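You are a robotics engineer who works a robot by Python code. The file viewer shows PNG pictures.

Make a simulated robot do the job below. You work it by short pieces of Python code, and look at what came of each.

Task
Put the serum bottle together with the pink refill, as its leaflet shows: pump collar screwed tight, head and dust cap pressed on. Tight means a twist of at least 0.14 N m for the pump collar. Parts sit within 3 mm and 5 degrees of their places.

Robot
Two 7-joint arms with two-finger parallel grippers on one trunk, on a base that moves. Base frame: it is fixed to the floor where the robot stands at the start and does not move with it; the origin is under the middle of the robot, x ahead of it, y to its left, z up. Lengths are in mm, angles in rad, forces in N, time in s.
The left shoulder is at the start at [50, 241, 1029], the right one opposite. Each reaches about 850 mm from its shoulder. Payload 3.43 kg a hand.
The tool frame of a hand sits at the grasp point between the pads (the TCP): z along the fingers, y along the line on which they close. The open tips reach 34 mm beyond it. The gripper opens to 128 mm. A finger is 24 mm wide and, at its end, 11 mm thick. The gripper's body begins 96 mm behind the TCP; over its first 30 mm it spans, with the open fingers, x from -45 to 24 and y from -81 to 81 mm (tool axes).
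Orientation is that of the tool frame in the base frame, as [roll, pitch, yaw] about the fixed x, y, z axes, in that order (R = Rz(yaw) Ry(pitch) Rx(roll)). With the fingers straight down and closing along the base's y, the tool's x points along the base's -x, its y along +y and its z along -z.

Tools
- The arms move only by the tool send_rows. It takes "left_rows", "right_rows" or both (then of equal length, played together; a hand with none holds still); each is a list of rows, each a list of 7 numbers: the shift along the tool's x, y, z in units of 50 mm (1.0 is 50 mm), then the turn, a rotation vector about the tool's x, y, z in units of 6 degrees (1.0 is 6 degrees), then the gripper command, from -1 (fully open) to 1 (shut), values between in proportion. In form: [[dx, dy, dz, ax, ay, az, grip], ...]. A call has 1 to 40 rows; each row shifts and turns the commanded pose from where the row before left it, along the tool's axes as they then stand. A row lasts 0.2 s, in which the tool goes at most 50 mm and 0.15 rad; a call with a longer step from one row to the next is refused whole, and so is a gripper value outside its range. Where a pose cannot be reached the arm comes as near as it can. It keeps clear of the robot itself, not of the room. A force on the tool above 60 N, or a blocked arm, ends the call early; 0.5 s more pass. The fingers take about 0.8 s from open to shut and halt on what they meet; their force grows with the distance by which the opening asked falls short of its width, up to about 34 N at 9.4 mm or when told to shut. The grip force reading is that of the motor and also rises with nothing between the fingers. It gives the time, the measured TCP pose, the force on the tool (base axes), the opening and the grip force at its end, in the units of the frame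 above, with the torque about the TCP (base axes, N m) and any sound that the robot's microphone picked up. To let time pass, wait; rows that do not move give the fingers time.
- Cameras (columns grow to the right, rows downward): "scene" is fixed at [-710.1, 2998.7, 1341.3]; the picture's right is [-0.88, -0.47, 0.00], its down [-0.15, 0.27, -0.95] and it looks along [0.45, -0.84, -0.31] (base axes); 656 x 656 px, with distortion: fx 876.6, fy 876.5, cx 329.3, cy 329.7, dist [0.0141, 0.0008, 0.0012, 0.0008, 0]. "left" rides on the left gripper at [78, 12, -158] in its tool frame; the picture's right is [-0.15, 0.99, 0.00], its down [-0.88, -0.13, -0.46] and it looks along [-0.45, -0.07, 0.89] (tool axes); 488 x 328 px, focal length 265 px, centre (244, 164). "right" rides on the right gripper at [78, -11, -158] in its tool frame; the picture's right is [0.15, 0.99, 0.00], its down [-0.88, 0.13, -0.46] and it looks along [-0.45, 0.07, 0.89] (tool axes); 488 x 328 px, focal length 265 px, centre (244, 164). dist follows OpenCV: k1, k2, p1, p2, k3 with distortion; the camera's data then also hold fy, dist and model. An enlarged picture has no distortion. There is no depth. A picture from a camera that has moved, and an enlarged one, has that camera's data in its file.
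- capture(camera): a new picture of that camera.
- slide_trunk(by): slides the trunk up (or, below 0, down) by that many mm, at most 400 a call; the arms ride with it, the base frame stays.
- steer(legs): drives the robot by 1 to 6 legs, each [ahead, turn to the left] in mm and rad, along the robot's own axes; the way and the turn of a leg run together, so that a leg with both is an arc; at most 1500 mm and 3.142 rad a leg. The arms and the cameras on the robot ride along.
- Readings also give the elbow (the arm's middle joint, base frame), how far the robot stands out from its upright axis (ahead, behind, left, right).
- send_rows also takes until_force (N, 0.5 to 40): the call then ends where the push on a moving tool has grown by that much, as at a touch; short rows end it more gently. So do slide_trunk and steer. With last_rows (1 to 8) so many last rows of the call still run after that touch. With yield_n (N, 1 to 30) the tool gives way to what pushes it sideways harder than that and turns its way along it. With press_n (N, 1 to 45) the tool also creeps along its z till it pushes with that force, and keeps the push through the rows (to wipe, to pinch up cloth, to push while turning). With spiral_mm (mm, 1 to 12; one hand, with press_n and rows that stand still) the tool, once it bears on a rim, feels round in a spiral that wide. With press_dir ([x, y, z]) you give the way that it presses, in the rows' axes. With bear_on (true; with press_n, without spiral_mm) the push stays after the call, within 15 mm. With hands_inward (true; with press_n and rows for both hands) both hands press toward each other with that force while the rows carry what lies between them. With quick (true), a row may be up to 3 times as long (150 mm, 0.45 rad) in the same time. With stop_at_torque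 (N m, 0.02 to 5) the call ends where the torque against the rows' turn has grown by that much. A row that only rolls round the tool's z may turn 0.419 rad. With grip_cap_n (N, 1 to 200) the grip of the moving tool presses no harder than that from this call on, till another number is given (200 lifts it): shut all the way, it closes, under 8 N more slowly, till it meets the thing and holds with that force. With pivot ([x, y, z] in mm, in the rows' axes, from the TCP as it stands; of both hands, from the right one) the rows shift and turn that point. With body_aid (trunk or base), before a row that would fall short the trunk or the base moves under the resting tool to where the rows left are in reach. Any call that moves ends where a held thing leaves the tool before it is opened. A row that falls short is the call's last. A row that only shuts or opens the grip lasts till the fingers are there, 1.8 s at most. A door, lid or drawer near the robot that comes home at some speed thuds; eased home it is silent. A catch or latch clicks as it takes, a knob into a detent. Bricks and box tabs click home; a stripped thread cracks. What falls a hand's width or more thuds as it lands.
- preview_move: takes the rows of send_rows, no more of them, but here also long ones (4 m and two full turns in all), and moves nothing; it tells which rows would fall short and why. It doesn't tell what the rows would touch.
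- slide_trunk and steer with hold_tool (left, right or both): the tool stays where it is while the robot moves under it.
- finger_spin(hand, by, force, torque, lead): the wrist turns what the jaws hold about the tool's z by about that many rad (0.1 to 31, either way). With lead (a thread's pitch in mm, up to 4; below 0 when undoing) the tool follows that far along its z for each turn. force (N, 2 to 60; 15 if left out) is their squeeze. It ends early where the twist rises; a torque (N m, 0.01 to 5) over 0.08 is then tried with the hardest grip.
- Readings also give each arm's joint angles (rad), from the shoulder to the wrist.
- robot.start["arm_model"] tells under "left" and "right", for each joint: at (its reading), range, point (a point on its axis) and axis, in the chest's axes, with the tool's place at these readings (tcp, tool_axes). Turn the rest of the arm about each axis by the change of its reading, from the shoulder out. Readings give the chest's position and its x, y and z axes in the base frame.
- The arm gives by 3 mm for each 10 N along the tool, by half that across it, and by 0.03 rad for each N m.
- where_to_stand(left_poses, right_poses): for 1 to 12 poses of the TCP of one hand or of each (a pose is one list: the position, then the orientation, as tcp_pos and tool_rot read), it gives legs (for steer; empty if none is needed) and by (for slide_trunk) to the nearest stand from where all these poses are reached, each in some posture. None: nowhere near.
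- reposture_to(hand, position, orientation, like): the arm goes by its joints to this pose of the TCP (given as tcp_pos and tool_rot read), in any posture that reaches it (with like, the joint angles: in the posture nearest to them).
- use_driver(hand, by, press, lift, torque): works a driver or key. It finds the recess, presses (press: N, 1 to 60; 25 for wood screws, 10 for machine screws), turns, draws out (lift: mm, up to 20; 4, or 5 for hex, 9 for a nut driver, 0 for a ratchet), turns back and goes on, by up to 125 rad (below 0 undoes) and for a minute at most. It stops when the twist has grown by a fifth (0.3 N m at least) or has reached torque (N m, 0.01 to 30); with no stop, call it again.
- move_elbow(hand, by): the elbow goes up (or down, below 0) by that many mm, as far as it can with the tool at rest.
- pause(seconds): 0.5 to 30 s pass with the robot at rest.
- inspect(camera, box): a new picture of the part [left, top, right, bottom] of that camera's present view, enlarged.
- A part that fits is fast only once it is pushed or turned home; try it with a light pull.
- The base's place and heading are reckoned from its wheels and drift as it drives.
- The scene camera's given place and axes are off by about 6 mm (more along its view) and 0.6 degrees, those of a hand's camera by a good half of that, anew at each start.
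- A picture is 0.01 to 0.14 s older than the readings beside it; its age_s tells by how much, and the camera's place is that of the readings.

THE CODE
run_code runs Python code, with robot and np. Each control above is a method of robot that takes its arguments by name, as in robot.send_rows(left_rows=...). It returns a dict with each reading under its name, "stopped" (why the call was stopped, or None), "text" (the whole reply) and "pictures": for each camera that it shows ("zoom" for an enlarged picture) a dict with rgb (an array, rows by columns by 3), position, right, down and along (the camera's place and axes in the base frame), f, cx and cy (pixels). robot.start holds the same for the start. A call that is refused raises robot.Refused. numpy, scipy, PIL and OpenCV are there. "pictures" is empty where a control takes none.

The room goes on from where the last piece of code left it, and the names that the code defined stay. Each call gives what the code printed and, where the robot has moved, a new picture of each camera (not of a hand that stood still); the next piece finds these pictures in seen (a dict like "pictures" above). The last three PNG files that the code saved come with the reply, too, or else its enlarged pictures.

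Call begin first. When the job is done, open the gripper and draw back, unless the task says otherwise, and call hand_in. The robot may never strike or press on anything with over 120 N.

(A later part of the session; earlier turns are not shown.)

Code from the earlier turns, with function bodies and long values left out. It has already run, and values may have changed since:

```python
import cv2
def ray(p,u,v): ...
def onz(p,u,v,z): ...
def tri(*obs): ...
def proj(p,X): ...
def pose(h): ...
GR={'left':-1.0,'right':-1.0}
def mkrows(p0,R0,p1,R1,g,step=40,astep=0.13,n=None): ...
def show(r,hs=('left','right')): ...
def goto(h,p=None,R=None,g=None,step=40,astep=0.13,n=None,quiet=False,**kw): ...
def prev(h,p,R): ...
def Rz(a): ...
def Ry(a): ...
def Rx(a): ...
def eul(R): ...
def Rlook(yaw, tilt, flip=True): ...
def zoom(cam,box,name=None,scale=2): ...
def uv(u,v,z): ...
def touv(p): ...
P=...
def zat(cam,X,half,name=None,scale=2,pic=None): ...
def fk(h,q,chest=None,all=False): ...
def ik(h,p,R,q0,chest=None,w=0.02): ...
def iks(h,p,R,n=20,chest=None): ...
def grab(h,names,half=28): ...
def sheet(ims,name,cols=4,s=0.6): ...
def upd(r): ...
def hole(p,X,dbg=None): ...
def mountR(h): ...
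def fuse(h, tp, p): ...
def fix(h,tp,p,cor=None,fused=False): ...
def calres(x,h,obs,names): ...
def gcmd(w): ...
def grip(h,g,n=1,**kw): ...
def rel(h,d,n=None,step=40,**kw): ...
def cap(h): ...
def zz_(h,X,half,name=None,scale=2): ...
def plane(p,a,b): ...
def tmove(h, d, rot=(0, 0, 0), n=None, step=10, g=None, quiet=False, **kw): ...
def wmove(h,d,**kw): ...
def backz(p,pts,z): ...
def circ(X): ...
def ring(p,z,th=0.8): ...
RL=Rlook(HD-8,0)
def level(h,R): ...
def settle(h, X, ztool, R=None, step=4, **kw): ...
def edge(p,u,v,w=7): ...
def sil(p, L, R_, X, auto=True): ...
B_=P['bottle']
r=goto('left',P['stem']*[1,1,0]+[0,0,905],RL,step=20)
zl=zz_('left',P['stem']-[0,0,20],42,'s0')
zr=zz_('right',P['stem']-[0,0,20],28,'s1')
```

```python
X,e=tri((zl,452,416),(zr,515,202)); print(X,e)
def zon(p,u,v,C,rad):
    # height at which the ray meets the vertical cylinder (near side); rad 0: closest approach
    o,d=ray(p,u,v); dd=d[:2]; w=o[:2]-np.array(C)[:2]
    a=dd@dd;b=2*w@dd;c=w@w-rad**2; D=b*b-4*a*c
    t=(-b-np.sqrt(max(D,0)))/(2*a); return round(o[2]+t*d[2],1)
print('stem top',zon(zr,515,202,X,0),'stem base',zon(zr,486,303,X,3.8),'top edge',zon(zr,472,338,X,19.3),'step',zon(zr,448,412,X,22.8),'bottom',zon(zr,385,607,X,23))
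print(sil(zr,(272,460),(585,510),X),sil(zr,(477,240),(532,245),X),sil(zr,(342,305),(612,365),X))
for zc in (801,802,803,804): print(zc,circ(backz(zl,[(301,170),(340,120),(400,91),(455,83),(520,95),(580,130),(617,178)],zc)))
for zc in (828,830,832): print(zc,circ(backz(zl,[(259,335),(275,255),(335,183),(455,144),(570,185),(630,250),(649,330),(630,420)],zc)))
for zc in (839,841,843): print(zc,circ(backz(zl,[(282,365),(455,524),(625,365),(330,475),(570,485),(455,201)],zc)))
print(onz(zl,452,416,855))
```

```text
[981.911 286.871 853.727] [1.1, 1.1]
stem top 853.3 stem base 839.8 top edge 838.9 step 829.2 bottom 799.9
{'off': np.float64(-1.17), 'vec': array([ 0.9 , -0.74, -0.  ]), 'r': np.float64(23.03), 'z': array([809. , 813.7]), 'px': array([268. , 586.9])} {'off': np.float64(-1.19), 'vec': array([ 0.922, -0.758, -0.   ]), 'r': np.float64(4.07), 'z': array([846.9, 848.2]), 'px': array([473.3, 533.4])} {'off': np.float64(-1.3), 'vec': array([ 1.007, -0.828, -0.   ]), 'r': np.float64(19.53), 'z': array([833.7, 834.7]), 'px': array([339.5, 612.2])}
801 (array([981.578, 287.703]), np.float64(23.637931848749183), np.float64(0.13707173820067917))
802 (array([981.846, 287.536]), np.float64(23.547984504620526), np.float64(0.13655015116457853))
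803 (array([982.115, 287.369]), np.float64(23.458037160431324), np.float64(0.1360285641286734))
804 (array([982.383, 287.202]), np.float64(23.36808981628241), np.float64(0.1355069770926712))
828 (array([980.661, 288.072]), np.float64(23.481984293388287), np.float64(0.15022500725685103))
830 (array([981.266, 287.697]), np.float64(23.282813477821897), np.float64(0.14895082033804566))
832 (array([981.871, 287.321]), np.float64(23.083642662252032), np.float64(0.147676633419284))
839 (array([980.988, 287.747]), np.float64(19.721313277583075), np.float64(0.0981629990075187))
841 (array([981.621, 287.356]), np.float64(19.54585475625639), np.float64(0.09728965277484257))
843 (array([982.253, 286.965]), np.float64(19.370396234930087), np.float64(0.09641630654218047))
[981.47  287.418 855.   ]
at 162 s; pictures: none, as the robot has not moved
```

```python
Cc=np.array([981.7,287.4,855.5])
r=settle('left',Cc,855.5-905+100-1.0,RL)   # hover, stem top about 50 mm below the TCP
robot.pause(seconds=0.4)
r=settle('left',Cc,-15.0,RL,step=4,until_force=4)
robot.pause(seconds=0.5)
zl=zz_('left',Cc-[0,0,20],52,'s0'); print(level('left',RL),zl['tp'][0])
```

```text
t 162.8 stopped None
  left [982.2, 286.7, 903.2] [-3.139, -0.001, -0.359] F [0.0, -0.2, 0.9] T [0.04, 0.0, 0.02] open 62.4 gf 0.1 q [1.696, 0.401, -1.74, 0.901, -1.408, 1.55, 0.349]
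Traceback (most recent call last):
  File "code51", line 3, in <module>
    robot.pause(seconds=0.4)
    ~~~~~~~~~~~^^^^^^^^^^^^^
Refused: 0.4 is not a number from 0.5 to 30
at 163 s; pictures: scene, left
```

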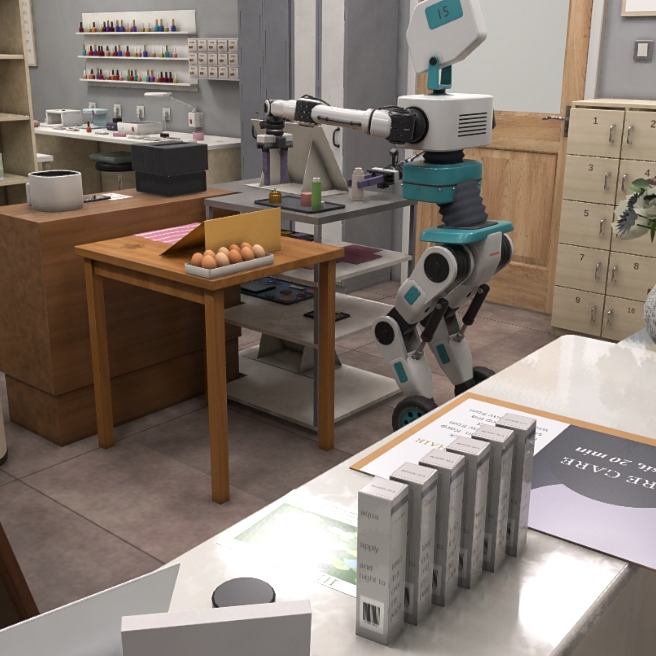

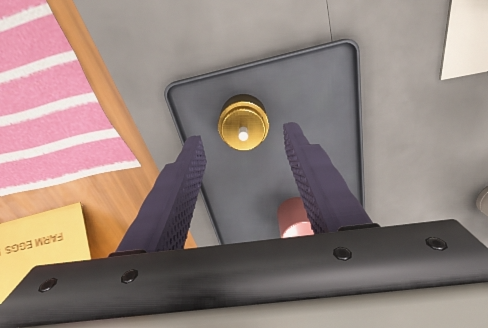

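```python
robot.pause(seconds=0.5)
r=settle('left',Cc,-15.0,RL,step=4,until_force=4)
robot.pause(seconds=0.5)
zl=zz_('left',Cc-[0,0,20],52,'s0'); print(level('left',RL),zl['tp'][0])
```

```text
t 167.0 stopped None
  left [983.0, 287.5, 840.7] [3.14, 0.004, -0.366] F [-0.3, 1.0, 0.2] T [0.0, 0.0, -0.02] open 62.4 gf 0.0 q [1.59, 0.398, -1.758, 0.892, -1.442, 1.445, 0.34]
[ 0.109  0.12  -0.251] [982.617 286.967 840.77 ]
at 167 s; pictures: scene, left, s0.png
```

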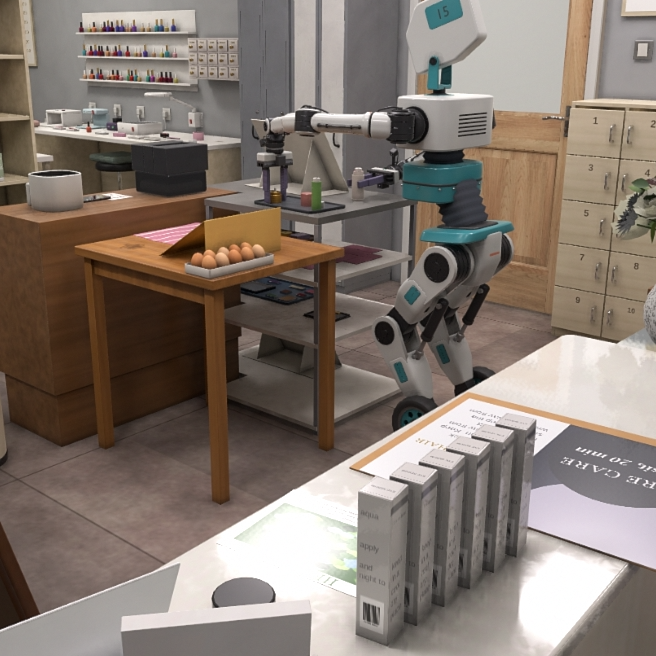

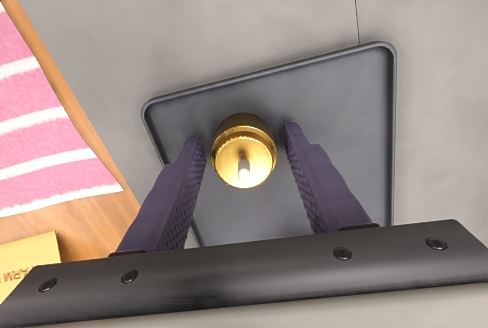

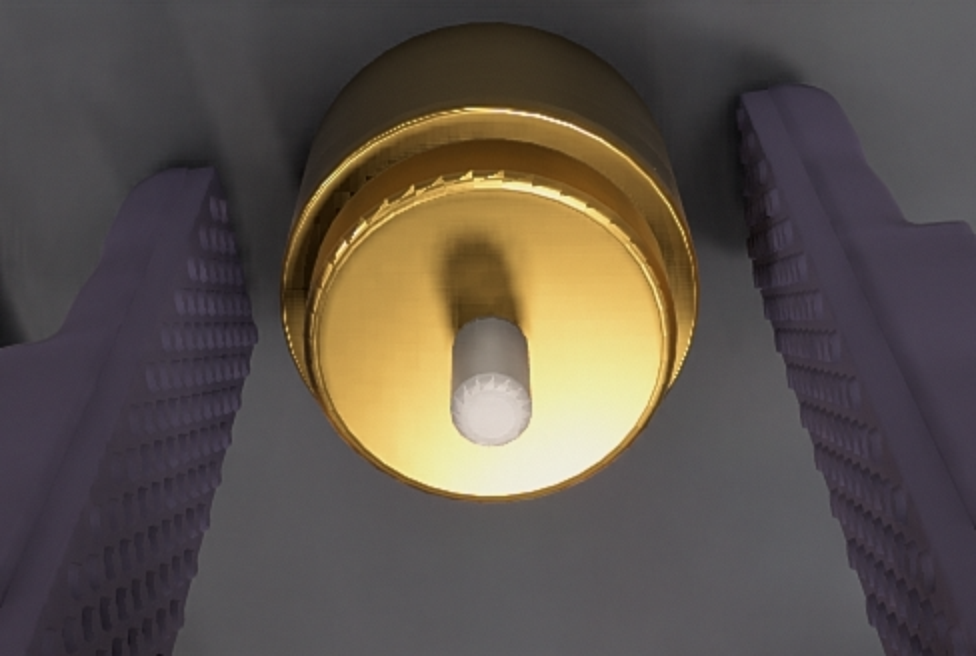

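```python
def intool(p,pts,z):
    c,r_,s=circ(backz(p,pts,z)); pt,Rt=p['tp']; return Rt.T@(np.r_[c,z]-pt),round(r_,2),round(s,2)
for zc in (840,841,842): print(intool(zl,[(307,345),(492,502),(677,345),(492,171),(370,461),(615,457)],zc))
for zc in (801,802,803): print(intool(zl,[(322,125),(360,74),(420,35),(490,22),(560,37),(620,80),(657,130)],zc))
pt,Rt=zl['tp']; print(Rt.T@(onz(zl,491,411,855)-pt))
```

```text
(array([-0.911,  0.083,  0.772]), np.float64(19.67), np.float64(0.09))
(array([-0.407,  0.156, -0.229]), np.float64(19.54), np.float64(0.09))
(array([ 0.096,  0.229, -1.23 ]), np.float64(19.42), np.float64(0.09))
(array([ 0.041, -0.197, 39.77 ]), np.float64(22.82), np.float64(0.14))
(array([ 0.44 , -0.137, 38.769]), np.float64(22.7), np.float64(0.14))
(array([ 0.839, -0.077, 37.768]), np.float64(22.59), np.float64(0.14))
[ -0.625   0.061 -14.228]
at 167 s; pictures: none, as the robot has not moved
```

```python
r=tmove('left',[-0.3,0,0],n=1,quiet=True)
r=upd(robot.send_rows(left_rows=[[0,0,0,0,0,0,gcmd(w)] for w in (57,52,50)]))
r=grip('left',1,grip_cap_n=30); r=upd(robot.pause(seconds=0.6)); show(r,['left'])
zc0=zz_('left',Cc-[0,0,20],52,'s0'); Zgrab=zc0['tp'][0][2]; print(Zgrab)
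r=wmove('left',[0,0,20],step=5,quiet=True)
r=wmove('left',[0,0,150],step=25)
r=goto('left',P['bottle']*[1,1,0]+[0,0,1010],RL,step=30)
robot.pause(seconds=0.5)
r=settle('left',[*P['bottle'][:2],926],38.5,RL,step=8)
robot.pause(seconds=0.5)
zl=zz_('left',P['bottle']+[0,0,25],55,'s1'); zr=zz_('right',P['bottle']+[0,0,18],62,'s2')
```

```text
t 170.3 stopped None
  left [983.2, 287.4, 841.1] [3.14, 0.004, -0.366] F [-0.8, 0.0, 0.4] T [-0.03, 0.01, 0.0] open 44.6 gf 30.8 q [1.59, 0.396, -1.758, 0.888, -1.442, 1.447, 0.339]
841.0164862328756
t 173.1 stopped None
  left [980.9, 287.2, 1011.6] [3.14, 0.002, -0.366] F [-0.4, 0.1, -0.2] T [-0.01, 0.0, 0.02] open 44.6 gf 30.2 q [1.848, 0.33, -1.676, 0.742, -1.381, 1.756, 0.271]
t 175.8 stopped None
  left [755.2, 73.2, 1010.4] [-3.141, 0.002, -0.366] F [0.6, 1.0, -0.8] T [0.02, 0.0, 0.02] open 44.6 gf 30.5 q [1.92, 0.079, -1.592, 1.367, -1.229, 1.648, 1.154]
t 177.8 stopped None
  left [752.8, 72.9, 964.2] [3.139, 0.002, -0.357] F [0.4, 0.3, -0.3] T [-0.02, -0.02, 0.04] open 44.6 gf 30.8 q [1.85, 0.087, -1.639, 1.428, -1.286, 1.567, 1.196]
at 178 s; pictures: scene, left, s0.png, s1.png, s2.png
```

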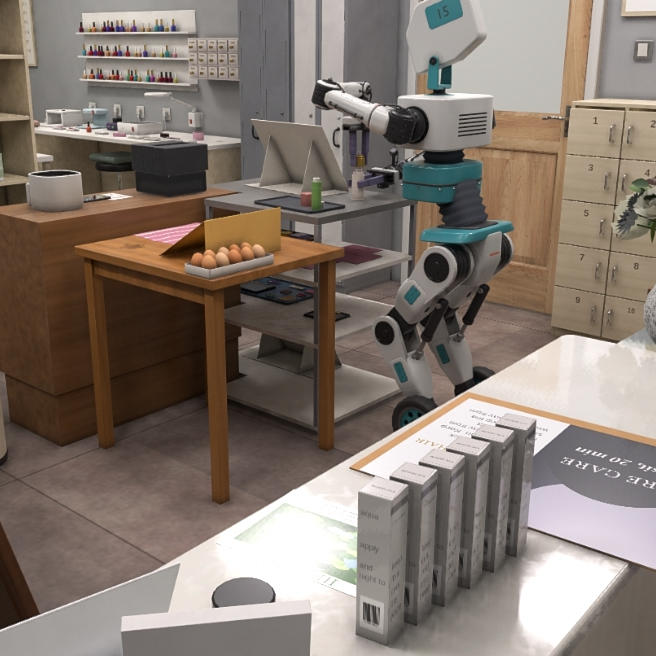

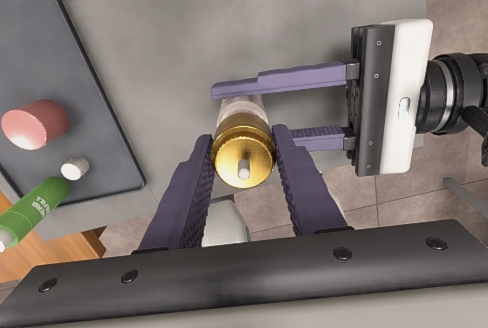

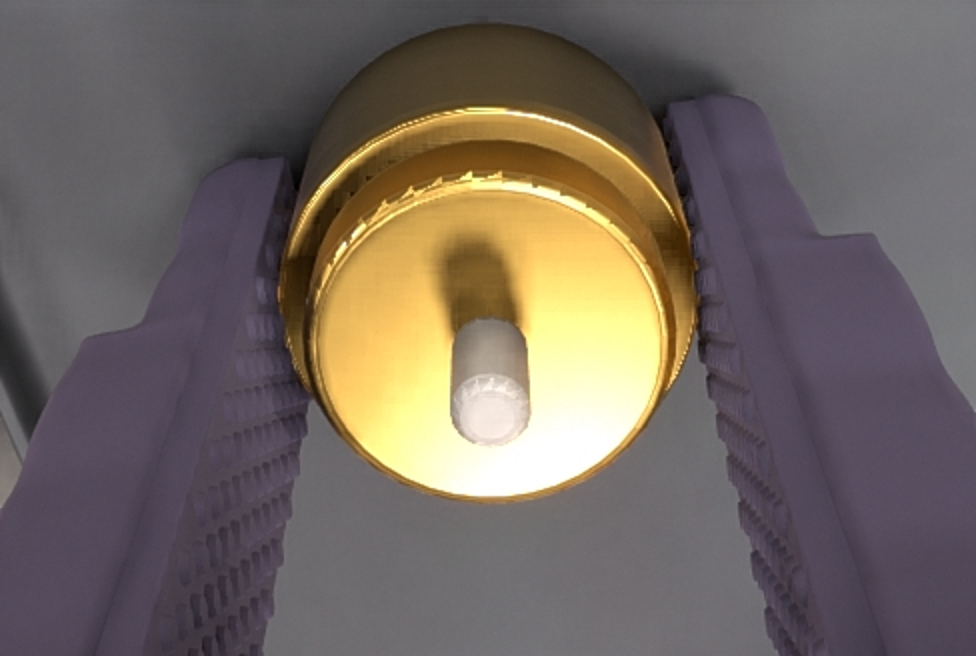

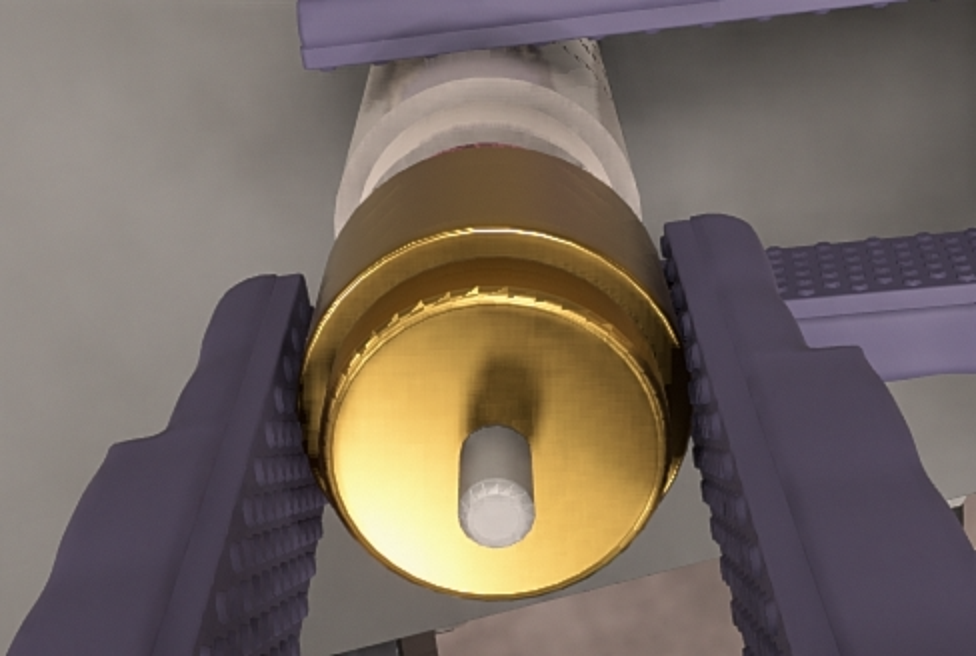

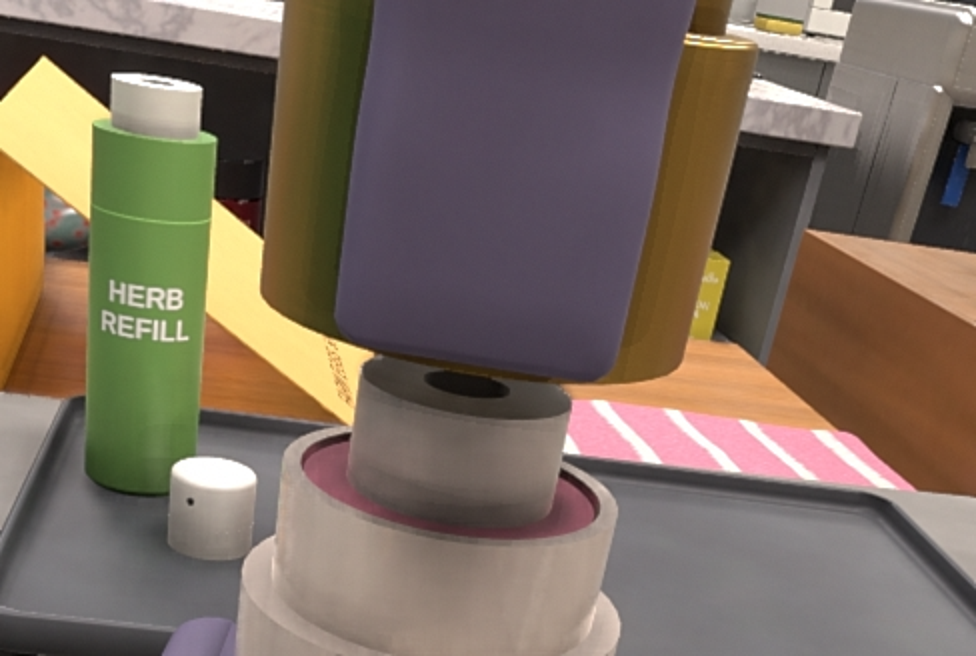

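```python
def ps(*a,**k):
    s=sil(*a,**k); print('off %.2f r %.2f'%(s['off'],s['r']),s['z'],s['px']); return s
print('right: collar, neck, body')
a=ps(zr,(263,262),(694,310),B_); ps(zr,(278,60),(745,100),B_)
b=ps(zr,(276,510),(608,560),B_); ps(zr,(239,620),(619,645),B_)
print('left: collar, body')
c=ps(zl,(315,300),(665,275),B_); d=ps(zl,(338,195),(632,165),B_); ps(zl,(362,95),(612,90),B_)
pt,Rt=zl['tp']; print(sil(zl,proj(zl,pt+Rt@[0,-23,30]),proj(zl,pt+Rt@[0,23,30]),B_,False))
print('stem'); ps(zl,(459,480),(533,480),B_)
```

```text
right: collar, neck, body
off 1.91 r 23.11 [928.5 931. ] [261.7 694. ]
off 1.92 r 23.17 [947.6 951.1] [277.2 745.9]
off 1.36 r 19.59 [901.2 901.8] [277.2 606.5]
off 1.47 r 23.09 [886.5 891.5] [236.9 615.7]
left: collar, body
off 0.09 r 23.34 [931.4 922.4] [309.2 663.7]
off -0.32 r 23.14 [887.9 871.5] [336.5 629.3]
off -0.36 r 23.27 [827.9 823.1] [363.1 609.8]
{'off': np.float64(1.6), 'vec': array([-0.777, -1.403,  0.   ]), 'r': np.float64(21.69), 'z': array([950.2, 937.3]), 'px': array([319.7, 673.7])}
stem
off 0.64 r 3.97 [974.3 974.4] [457.8 532.8]
at 178 s; pictures: none, as the robot has not moved
```

```python
r=wmove('left',[0.72,0.27,0],n=1,quiet=True)
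r=wmove('left',[0,0,-14],step=2,until_force=3)
robot.pause(seconds=0.5)
zr=zz_('right',P['bottle']+[0,0,8],62,'s0')
if not r['stopped']:
    r=wmove('left',[0,0,-20],step=1,until_force=3)
    robot.pause(seconds=0.5)
    zr2=zz_('right',P['bottle']+[0,0,8],62,'s1'); zl=zz_('left',P['bottle']+[0,0,15],55,'s2'); print(zl['tp'][0])
```

```text
t 180.5 stopped None
  left [753.8, 72.3, 950.3] [3.139, 0.003, -0.357] F [0.1, 0.3, -0.3] T [-0.01, 0.01, 0.0] open 44.6 gf 30.1 q [1.829, 0.089, -1.656, 1.435, -1.304, 1.546, 1.197]
t 183.0 stopped stopped in row 8 (left hand): the force on the tool changed by as much as was asked; the commanded pose now lies on the row's line, as far along as the tool got
  left [752.1, 71.8, 944.3] [3.139, 0.003, -0.357] F [1.4, -0.6, 0.2] T [-0.01, 0.0, 0.01] open 44.6 gf 29.9 q [1.822, 0.087, -1.66, 1.438, -1.311, 1.539, 1.197]
[751.95   71.202 945.45 ]
at 184 s; pictures: scene, left, s0.png, s1.png, s2.png
```

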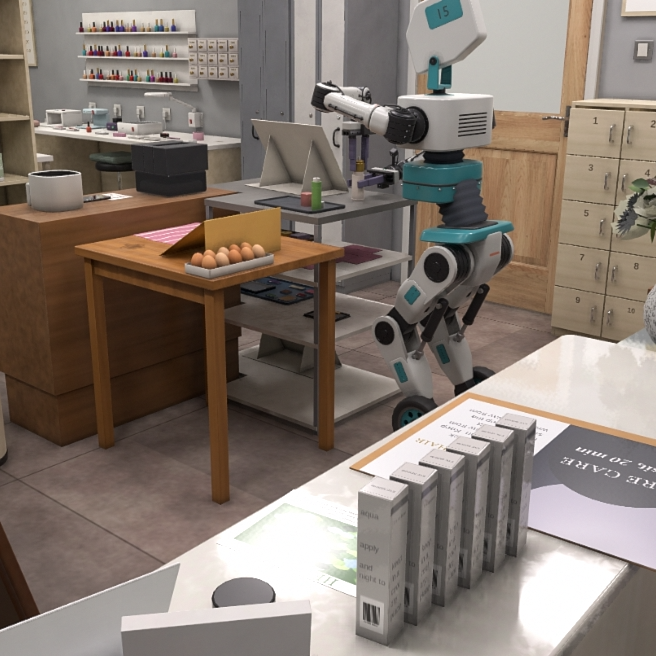

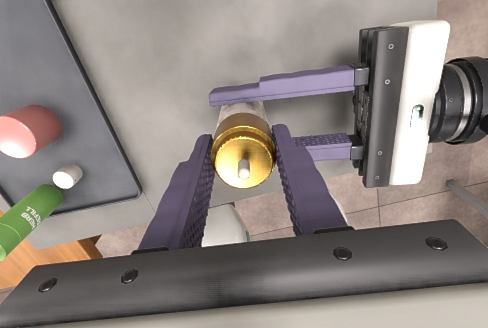

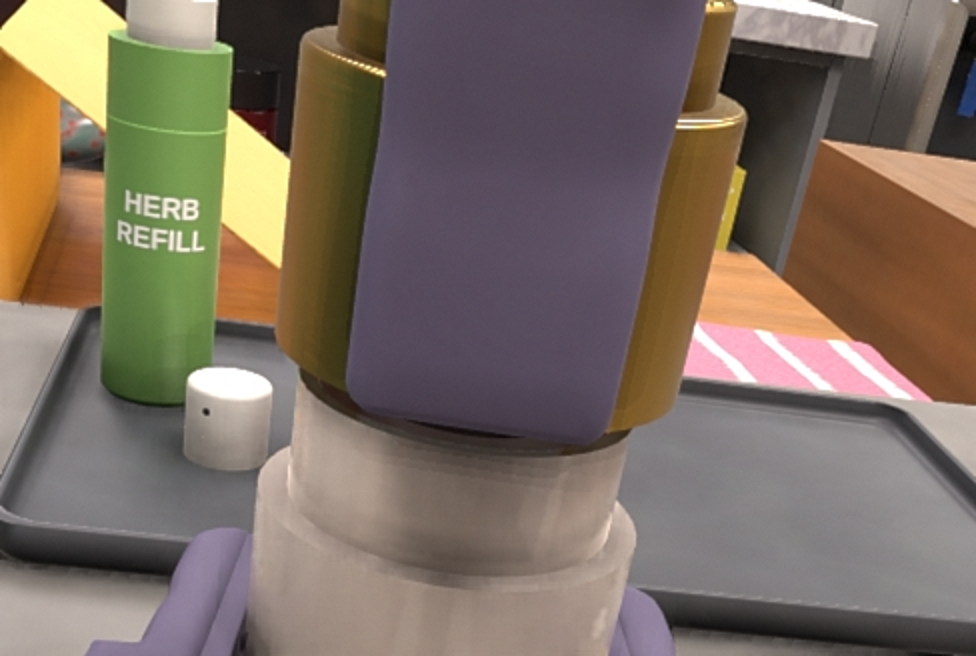

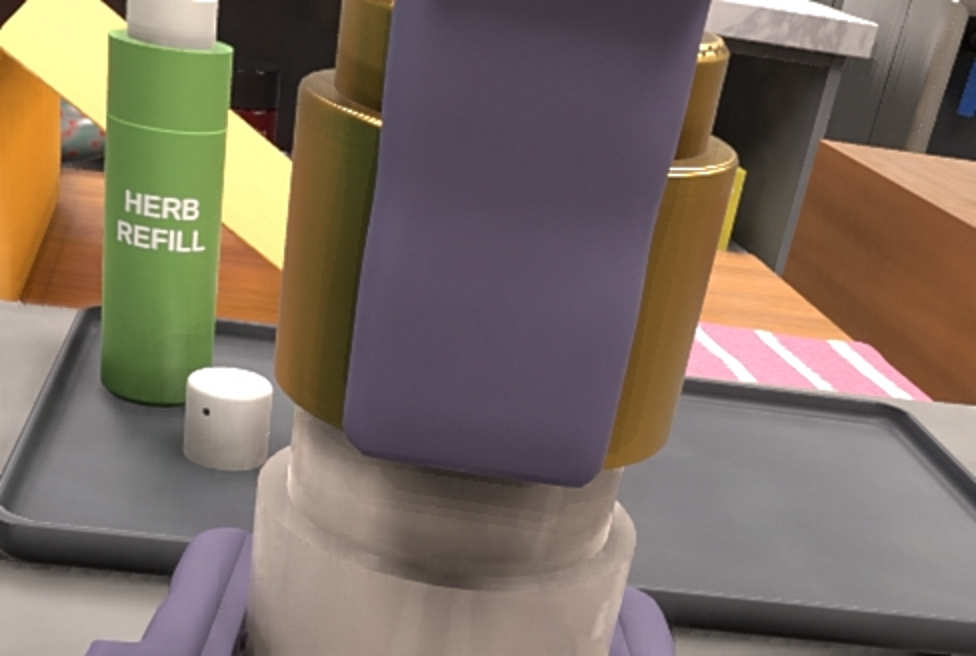

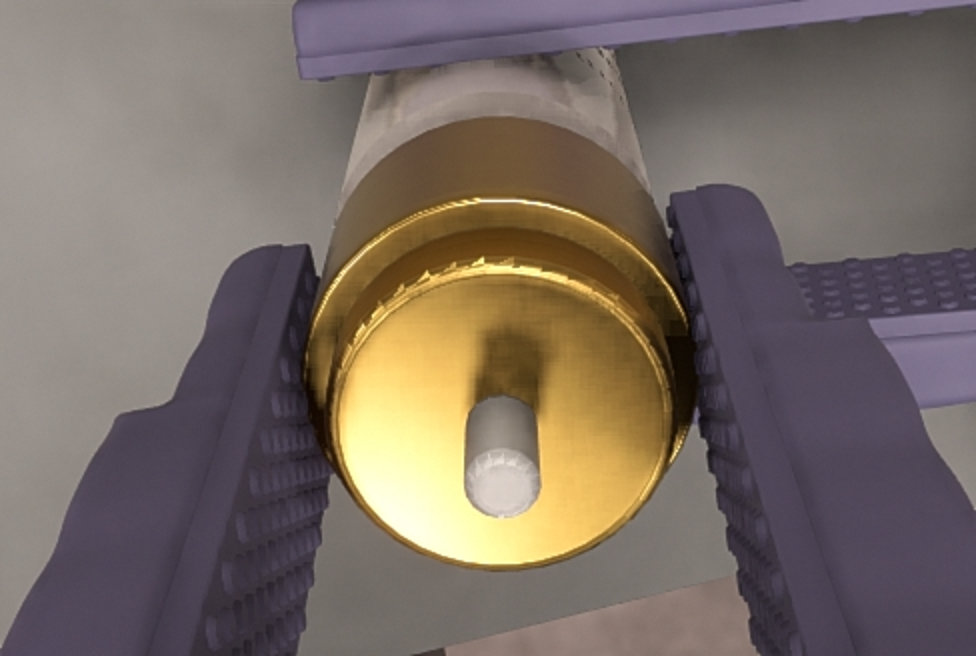

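```python
for z_ in (zr,zr2):
    print('right: collar, neck, body')
    a=ps(z_,(282,300),(690,350),B_); ps(z_,(294,140),(730,190),B_)
    b=ps(z_,(291,445),(617,495),B_); ps(z_,(254,510),(629,580),B_)
print(zon(zr2,330,420,B_,23.1),zon(zr2,620,465,B_,23.1),'step',zon(zr2,370,121,B_,23),'shoulder',zon(zr2,430,580,B_,23),'shoulder',zon(zr,430,575,B_,23))
print('left: collar, body')
c=ps(zl,(328,260),(668,235),B_); d=ps(zl,(346,175),(645,165),B_); ps(zl,(364,100),(627,90),B_)
print('stem'); ps(zl,(466,450),(539,450),B_)
```

```text
right: collar, neck, body
off 0.74 r 23.02 [915.  917.1] [278.4 687.7]
off 0.71 r 23.14 [931.8 934.3] [290.9 728.9]
off 1.49 r 19.80 [898.  898.6] [287.5 616.9]
off 1.37 r 23.08 [889.2 888.1] [254.9 625.8]
right: collar, neck, body
off 0.48 r 22.99 [915.  917.2] [281.1 690.2]
off 0.54 r 23.12 [931.9 934.3] [293.  730.9]
off 1.61 r 19.83 [898.  898.6] [286.3 616.4]
off 1.40 r 23.07 [889.3 888.1] [254.9 625.8]
908.2 908.2 step 937.8 shoulder 894.4 shoulder 894.9
left: collar, body
off 1.51 r 23.32 [906.5 897.9] [325.2 670.8]
off 0.80 r 22.96 [871.3 866. ] [345.4 644.1]
off 0.61 r 23.05 [830.  822.7] [363.8 623.6]
stem
off 1.39 r 4.00 [953.8 953.9] [463.8 538.7]
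at 184 s; pictures: none, as the robot has not moved
```

```python
def silpx(p,C,rad,z):
    dv=np.array(C)[:2]-p['position'][:2]; D=np.linalg.norm(dv); f=dv/D; l=np.array([-f[1],f[0]])
    s=rad/D; out=[]
    for sg in (1,-1):
        q=np.array(C)[:2]+rad*(sg*l*np.sqrt(1-s*s)-f*s); out.append(tuple(int(round(x)) for x in proj(p,[*q,z])))
    return out
def cyl(p,C,rad,zs,w=9,tol=0.35,guess=0,dbg=None):
    dv=np.array(C)[:2]-p['position'][:2]; f=dv/np.linalg.norm(dv); l=np.array([-f[1],f[0],0])
    res=[]
    for z in zs:
        L,R_=silpx(p,np.array(C)+guess*l,rad,z)
        H,W=p['rgb'].shape[:2]
        if min(L[1],R_[1])<2 or max(L[1],R_[1])>H-3: continue
        L=edge(p,*L,w);R_=edge(p,*R_,w)
        s=sil(p,L,R_,C,False)
        if abs(s['r']-rad)<tol:
            res.append(s['off'])
            if dbg is not None:
                for q in (L,R_): cv2.circle(dbg,(int(round(q[0])),q[1]),2,(0,255,0),-1)
    return (float(np.median(res)) if res else None),len(res),(round(float(np.std(res)),2) if res else None),l
def meas_collar():
    robot.pause(seconds=0.5)
    zr=zz_('right',B_+[0,0,8],62); zl=zz_('left',B_+[0,0,15],55); zt=zl['tp'][0][2]
    dr=zr['rgb'].copy(); dl=zl['rgb'].copy()
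    a=cyl(zr,B_,23.1,np.arange(zt-33,zt-12,2),12,guess=1.2,dbg=dr); b=cyl(zr,B_,23.1,np.arange(882,892,1),12,guess=1.2,dbg=dr)
    c=cyl(zl,B_,4.0,np.arange(zt+3,zt+11,1),14,guess=0.6,dbg=dl); d=cyl(zl,B_,23.1,np.arange(825,880,4),12,guess=0.6,dbg=dl)
    print('z %.1f'%zt,a[:3],b[:3],c[:3],d[:3]); sheet([dr,dl],'s0',2,0.6)
    e=np.linalg.solve(np.array([a[3][:2],c[3][:2]]),[b[0]-a[0],d[0]-c[0]]); print('need',e); return np.r_[e,0]
r=wmove('left',[0,0,2],n=1,quiet=True)
e=meas_collar()
```

```text
z 948.1 (0.54, 10, 0.02) (1.44, 9, 0.03) (1.03, 8, 0.02) (0.29, 14, 0.08)
need [-0.479  1.118]
at 185 s; pictures: scene, s0.png
```

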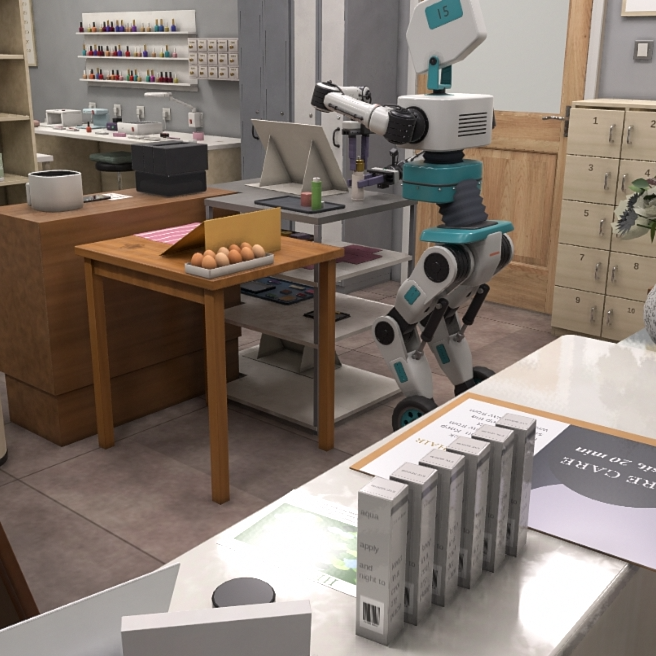

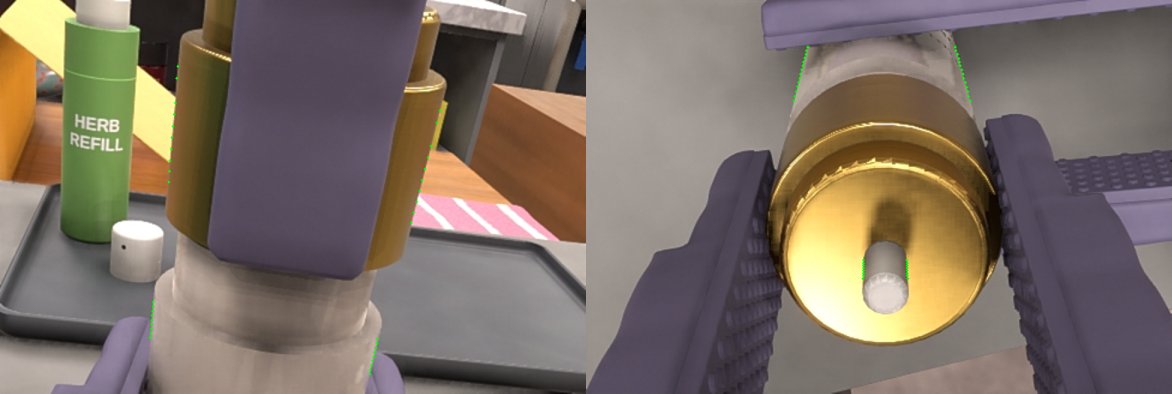

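```python
def cyl(p,C,rad,zs,w=9,tol=0.35,guess=0,dbg=None):
    dv=np.array(C)[:2]-p['position'][:2]; f=dv/np.linalg.norm(dv); l=np.array([-f[1],f[0],0])
    res=[]
    for z in zs:
        L,R_=silpx(p,np.array(C)+guess*l,rad,z)
        H,W=p['rgb'].shape[:2]
        if min(L[1],R_[1])<2 or max(L[1],R_[1])>H-3: continue
        L=edge(p,*L,w);R_=edge(p,*R_,w)
        s=sil(p,L,R_,C,False)
        if abs(s['r']-rad)<tol:
            res.append((z,s['off']))
            if dbg is not None:
                for q in (L,R_): cv2.circle(dbg,(int(round(q[0])),q[1]),2,(0,255,0),-1)
    res=np.array(res)
    if len(res)==0: return dict(n=0,l=l)
    k=np.polyfit(res[:,0],res[:,1],1)[0] if len(res)>3 else 0
    return dict(off=float(np.median(res[:,1])),z=float(np.median(res[:,0])),n=len(res),sd=res[:,1].std(),k=k,l=l)
def fmt(a): return 'none' if not a['n'] else '[%.2f @%.0f n%d sd%.2f k%.4f]'%(a['off'],a['z'],a['n'],a['sd'],a['k'])
def meas_collar():
    robot.pause(seconds=0.5)
    zr=zz_('right',B_+[0,0,8],62); zl=zz_('left',B_+[0,0,15],55); zt=zl['tp'][0][2]
    dr=zr['rgb'].copy(); dl=zl['rgb'].copy()
    a=cyl(zr,B_,23.1,np.arange(zt-33,zt-12,2),12,guess=1.2,dbg=dr); b=cyl(zr,B_,23.1,np.arange(882,892,1),12,guess=1.2,dbg=dr)
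    c=cyl(zl,B_,4.0,np.arange(zt+3,zt+11,1),14,guess=0.6,dbg=dl); d=cyl(zl,B_,23.1,np.arange(815,884,2),12,guess=0.6,dbg=dl)
    print('z %.1f'%zt,fmt(a),fmt(b),fmt(c),fmt(d)); sheet([dr,dl],'s0',2,0.6)
    e=np.linalg.solve(np.array([a['l'][:2],c['l'][:2]]),[b['off']-a['off'],d['off']+d['k']*(c['z']-d['z'])*0.8-c['off']]); print('need',e); return np.r_[e,0]
r=wmove('left',[-0.6,0.8,0],n=1,quiet=True)
e=meas_collar()
```

```text
z 947.1 [1.18 @924 n11 sd0.03 k-0.0003] [1.34 @887 n9 sd0.07 k0.0208] [0.12 @954 n8 sd0.01 k-0.0001] [0.08 @850 n34 sd0.10 k0.0023]
need [-0.202 -0.057]
at 185 s; pictures: scene, s0.png
```

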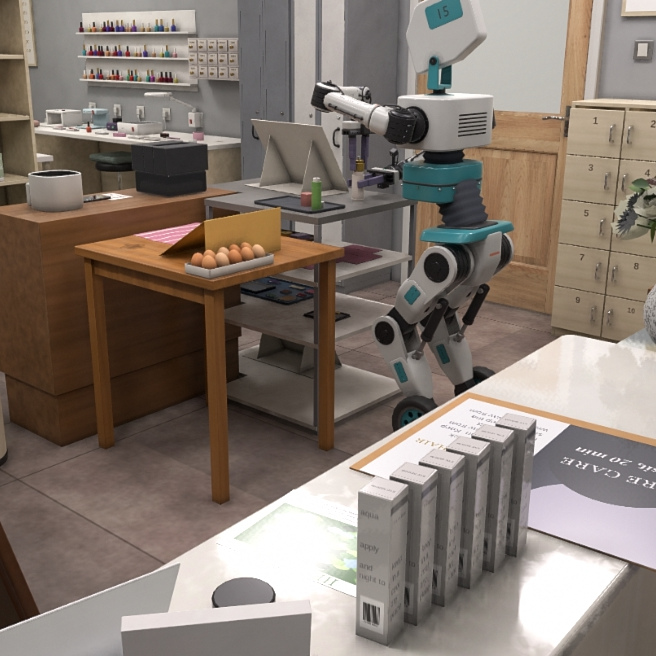

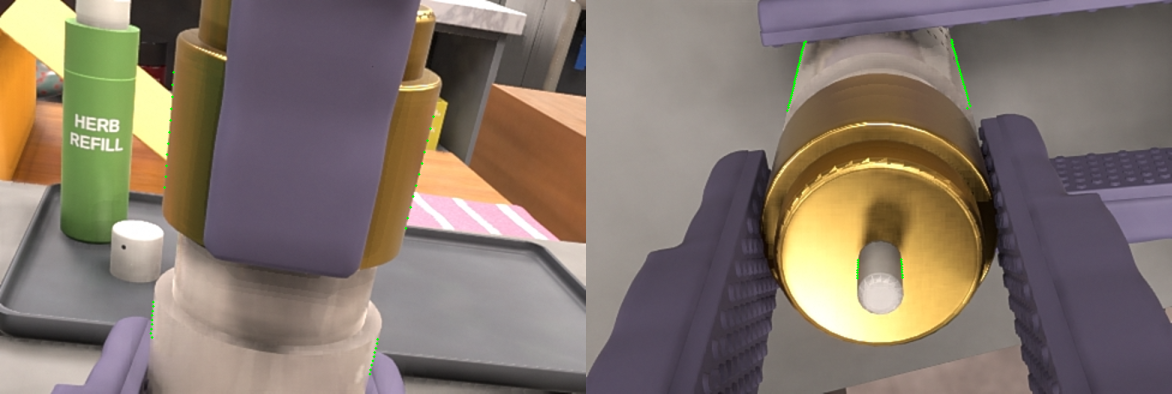

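```python
r=wmove('left',[-0.25,0,0],n=1,quiet=True)
r=wmove('left',[0,0,-16],step=0.8,until_force=4)
e=meas_collar()
zr2=zz_('right',P['bottle']+[0,0,8],62,'s1')
```

```text
t 187.4 stopped stopped in row 6 (left hand): the force on the tool changed by as much as was asked; the commanded pose now lies on the row's line, as far along as the tool got
  left [753.3, 73.3, 945.5] [3.139, 0.003, -0.357] F [-0.4, 0.5, 1.3] T [-0.04, -0.01, -0.01] open 44.6 gf 30.6 q [1.824, 0.093, -1.66, 1.447, -1.311, 1.539, 1.203]
z 946.2 [1.78 @923 n11 sd0.05 k0.0031] [1.29 @887 n9 sd0.11 k0.0335] [-0.41 @953 n8 sd0.02 k0.0011] [-0.20 @851 n33 sd0.08 k0.0018]
need [ 0.284 -0.557]
at 188 s; pictures: scene, s0.png, s1.png
```

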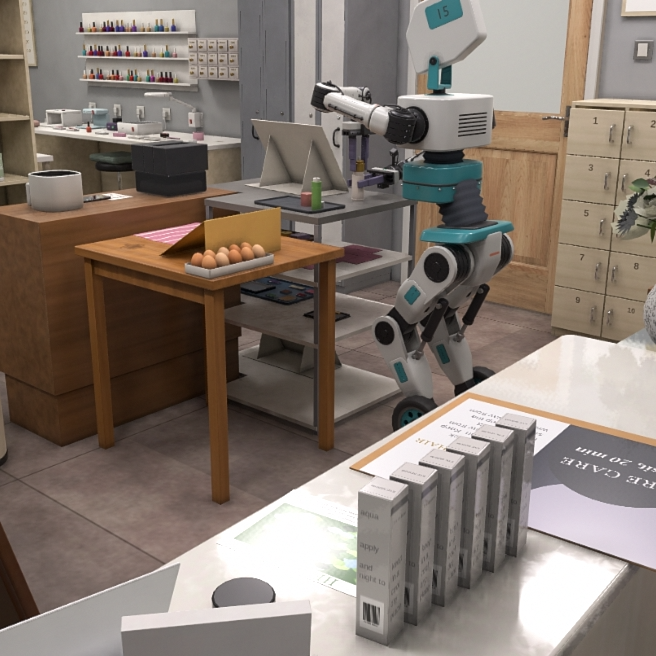

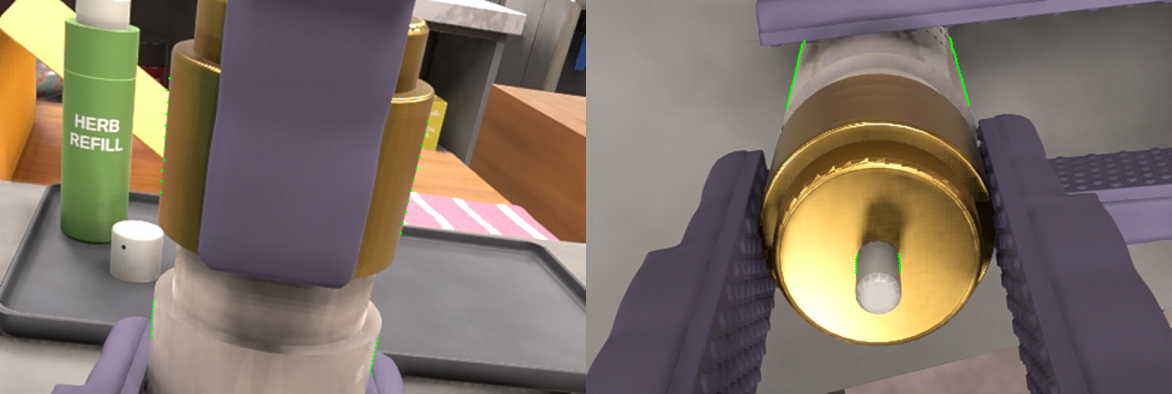

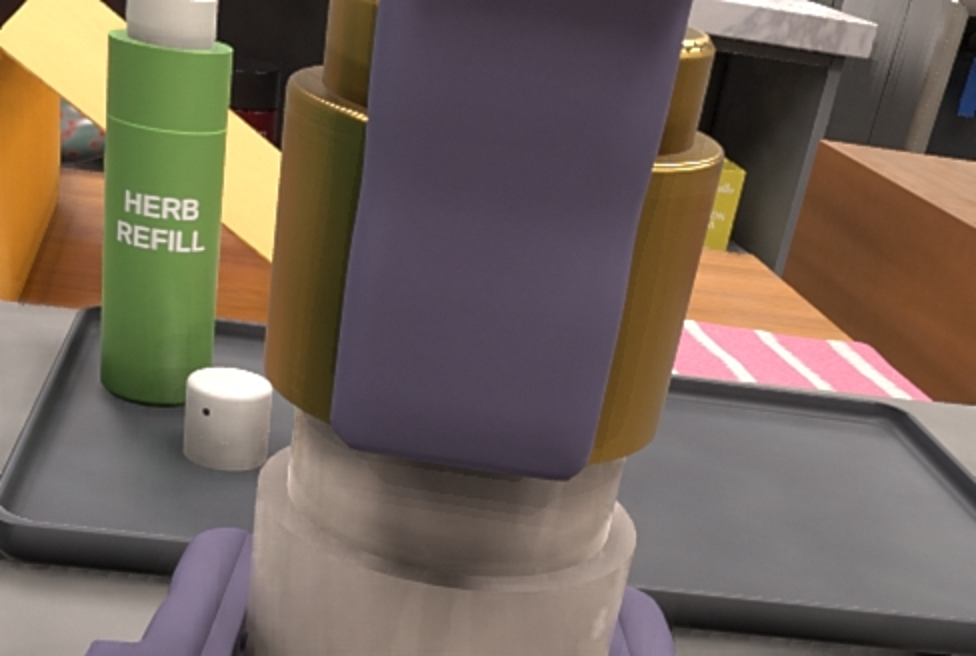

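```python
r=wmove('left',[0.2,-0.45,0],n=2,quiet=True)
e=meas_collar()
r=wmove('left',[0,0,-14],step=0.7,until_force=4)
e=meas_collar()
zr2=zz_('right',P['bottle']+[0,0,8],62,'s1')
```

```text
z 945.9 [1.09 @923 n11 sd0.08 k0.0055] [1.30 @887 n9 sd0.06 k0.0197] [-0.51 @952 n8 sd0.02 k0.0060] [-1.02 @847 n31 sd0.09 k0.0028]
need [-0.072  0.347]
t 191.4 stopped stopped in row 10 (left hand): the force on the tool changed by as much as was asked; the commanded pose now lies on the row's line, as far along as the tool got
  left [752.7, 73.3, 942.0] [3.139, 0.003, -0.357] F [-0.7, 0.1, 0.0] T [0.0, -0.04, -0.03] open 44.6 gf 31.0 q [1.815, 0.091, -1.665, 1.445, -1.316, 1.532, 1.203]
z 942.0 [1.03 @919 n11 sd0.06 k-0.0047] [1.15 @886 n10 sd0.07 k0.0199] [0.40 @948 n8 sd0.01 k0.0049] [0.01 @848 n32 sd0.11 k0.0004]
need [0.046 0.378]
at 192 s; pictures: scene, left, s0.png, s1.png
```

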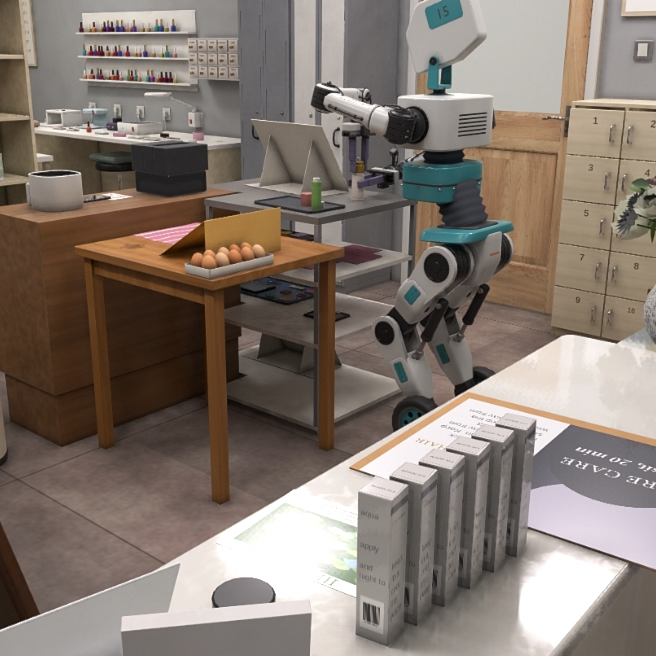

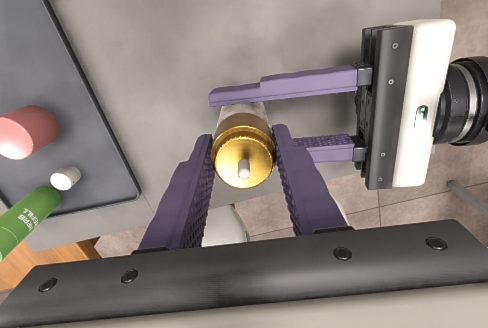

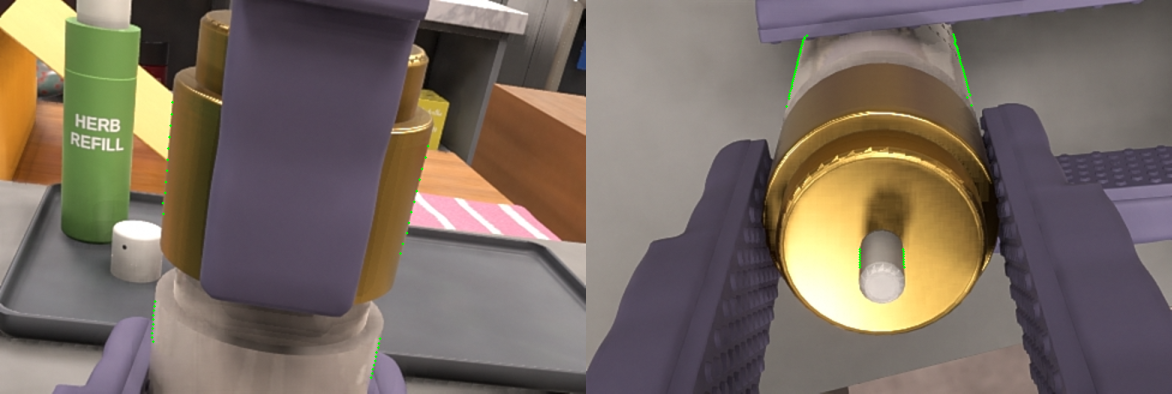

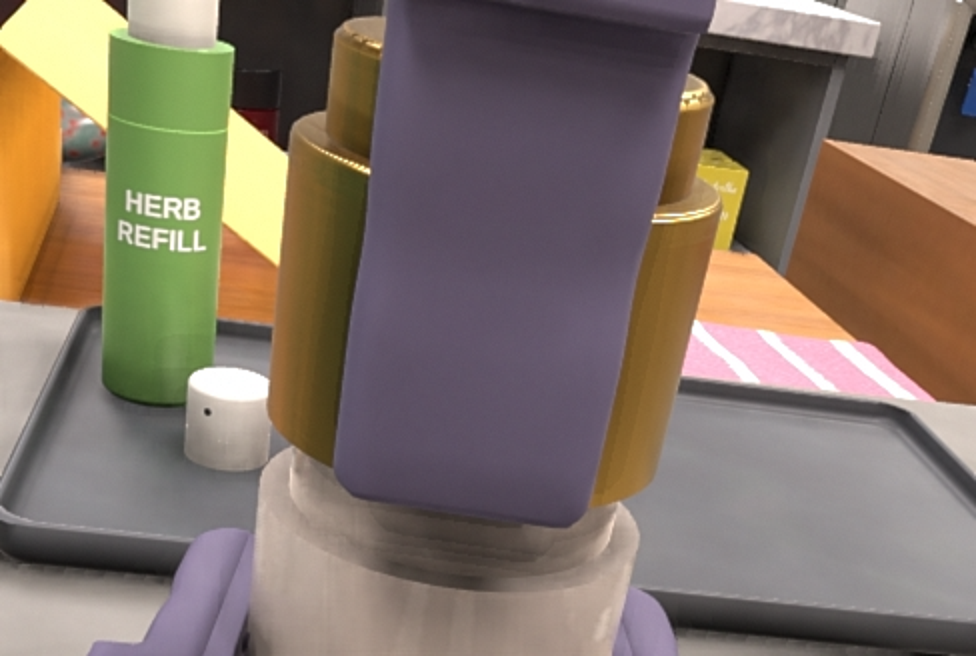

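```python
def gap():
    z=zz_('right',B_+[0,0,8],62,'s1'); 
    # height of the collar's stem top from the left TCP, and of its step from the right picture
    return z
r=upd(robot.send_rows(left_rows=[[0,0,0,0,0,0,1]]*6,press_n=7)); show(r); print(r['text'][-400:])
r=upd(robot.send_rows(left_rows=[[0,0,0,0,0,1.0,1]]*10,press_n=7,stop_at_torque=0.12)); show(r); print(r['text'][-400:])
z=gap()
```

```text
t 193.2 stopped None
  left [752.6, 73.3, 941.9] [3.139, 0.002, -0.357] F [0.5, 1.1, 6.1] T [0.11, 0.01, -0.01] open 44.6 gf 30.8 q [1.815, 0.091, -1.665, 1.445, -1.318, 1.532, 1.203]
  right [750.8, 63.3, 867.7] [-3.13, -1.465, 1.198] F [1.6, -1.6, 1.0] T [0.02, -0.01, -0.03] open 44.2 gf 30.8 q [1.311, 0.922, -1.957, 1.761, 0.37, 0.621, -2.4]
922, -1.957, 1.761, 0.37, 0.621, -2.4]
right_elbow: [465.2, -311.0, 1049.3]
left joints allow a turn about the tool's z of: [4.189, -2.269]
trunk travel left (down, up): [-282.0, 119.0]
robot x, y, heading: [333.6, 207.3, -0.222]
stands out: [538.0, 280.0, 306.0, 547.0]
chest position: [331.9, 207.5, 1110.6]
chest axes: [[0.9754, -0.2203, 0.0003], [0.2203, 0.9754, -0.0001], [-0.0003, 0.0001, 1.0]]
t 195.6 stopped None
  left [753.1, 72.1, 941.5] [-3.14, 0.002, -1.4] F [-1.8, 1.8, 7.3] T [0.09, 0.09, 0.03] open 44.6 gf 30.3 q [1.763, 0.093, -1.602, 1.443, -1.379, 1.583, 0.173]
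  right [750.7, 63.2, 867.7] [-3.133, -1.465, 1.196] F [1.0, -1.5, -0.3] T [0.02, -0.03, -0.04] open 44.2 gf 31.1 q [1.311, 0.922, -1.957, 1.761, 0.37, 0.62, -2.402]
22, -1.957, 1.761, 0.37, 0.62, -2.402]
right_elbow: [465.2, -311.0, 1049.3]
left joints allow a turn about the tool's z of: [3.142, -3.316]
trunk travel left (down, up): [-282.0, 119.0]
robot x, y, heading: [333.6, 207.3, -0.222]
stands out: [509.0, 280.0, 304.0, 547.0]
chest position: [331.7, 207.5, 1110.7]
chest axes: [[0.9754, -0.2203, 0.0005], [0.2203, 0.9754, -0.0001], [-0.0005, 0.0002, 1.0]]
at 196 s; pictures: scene, left, s1.png
```

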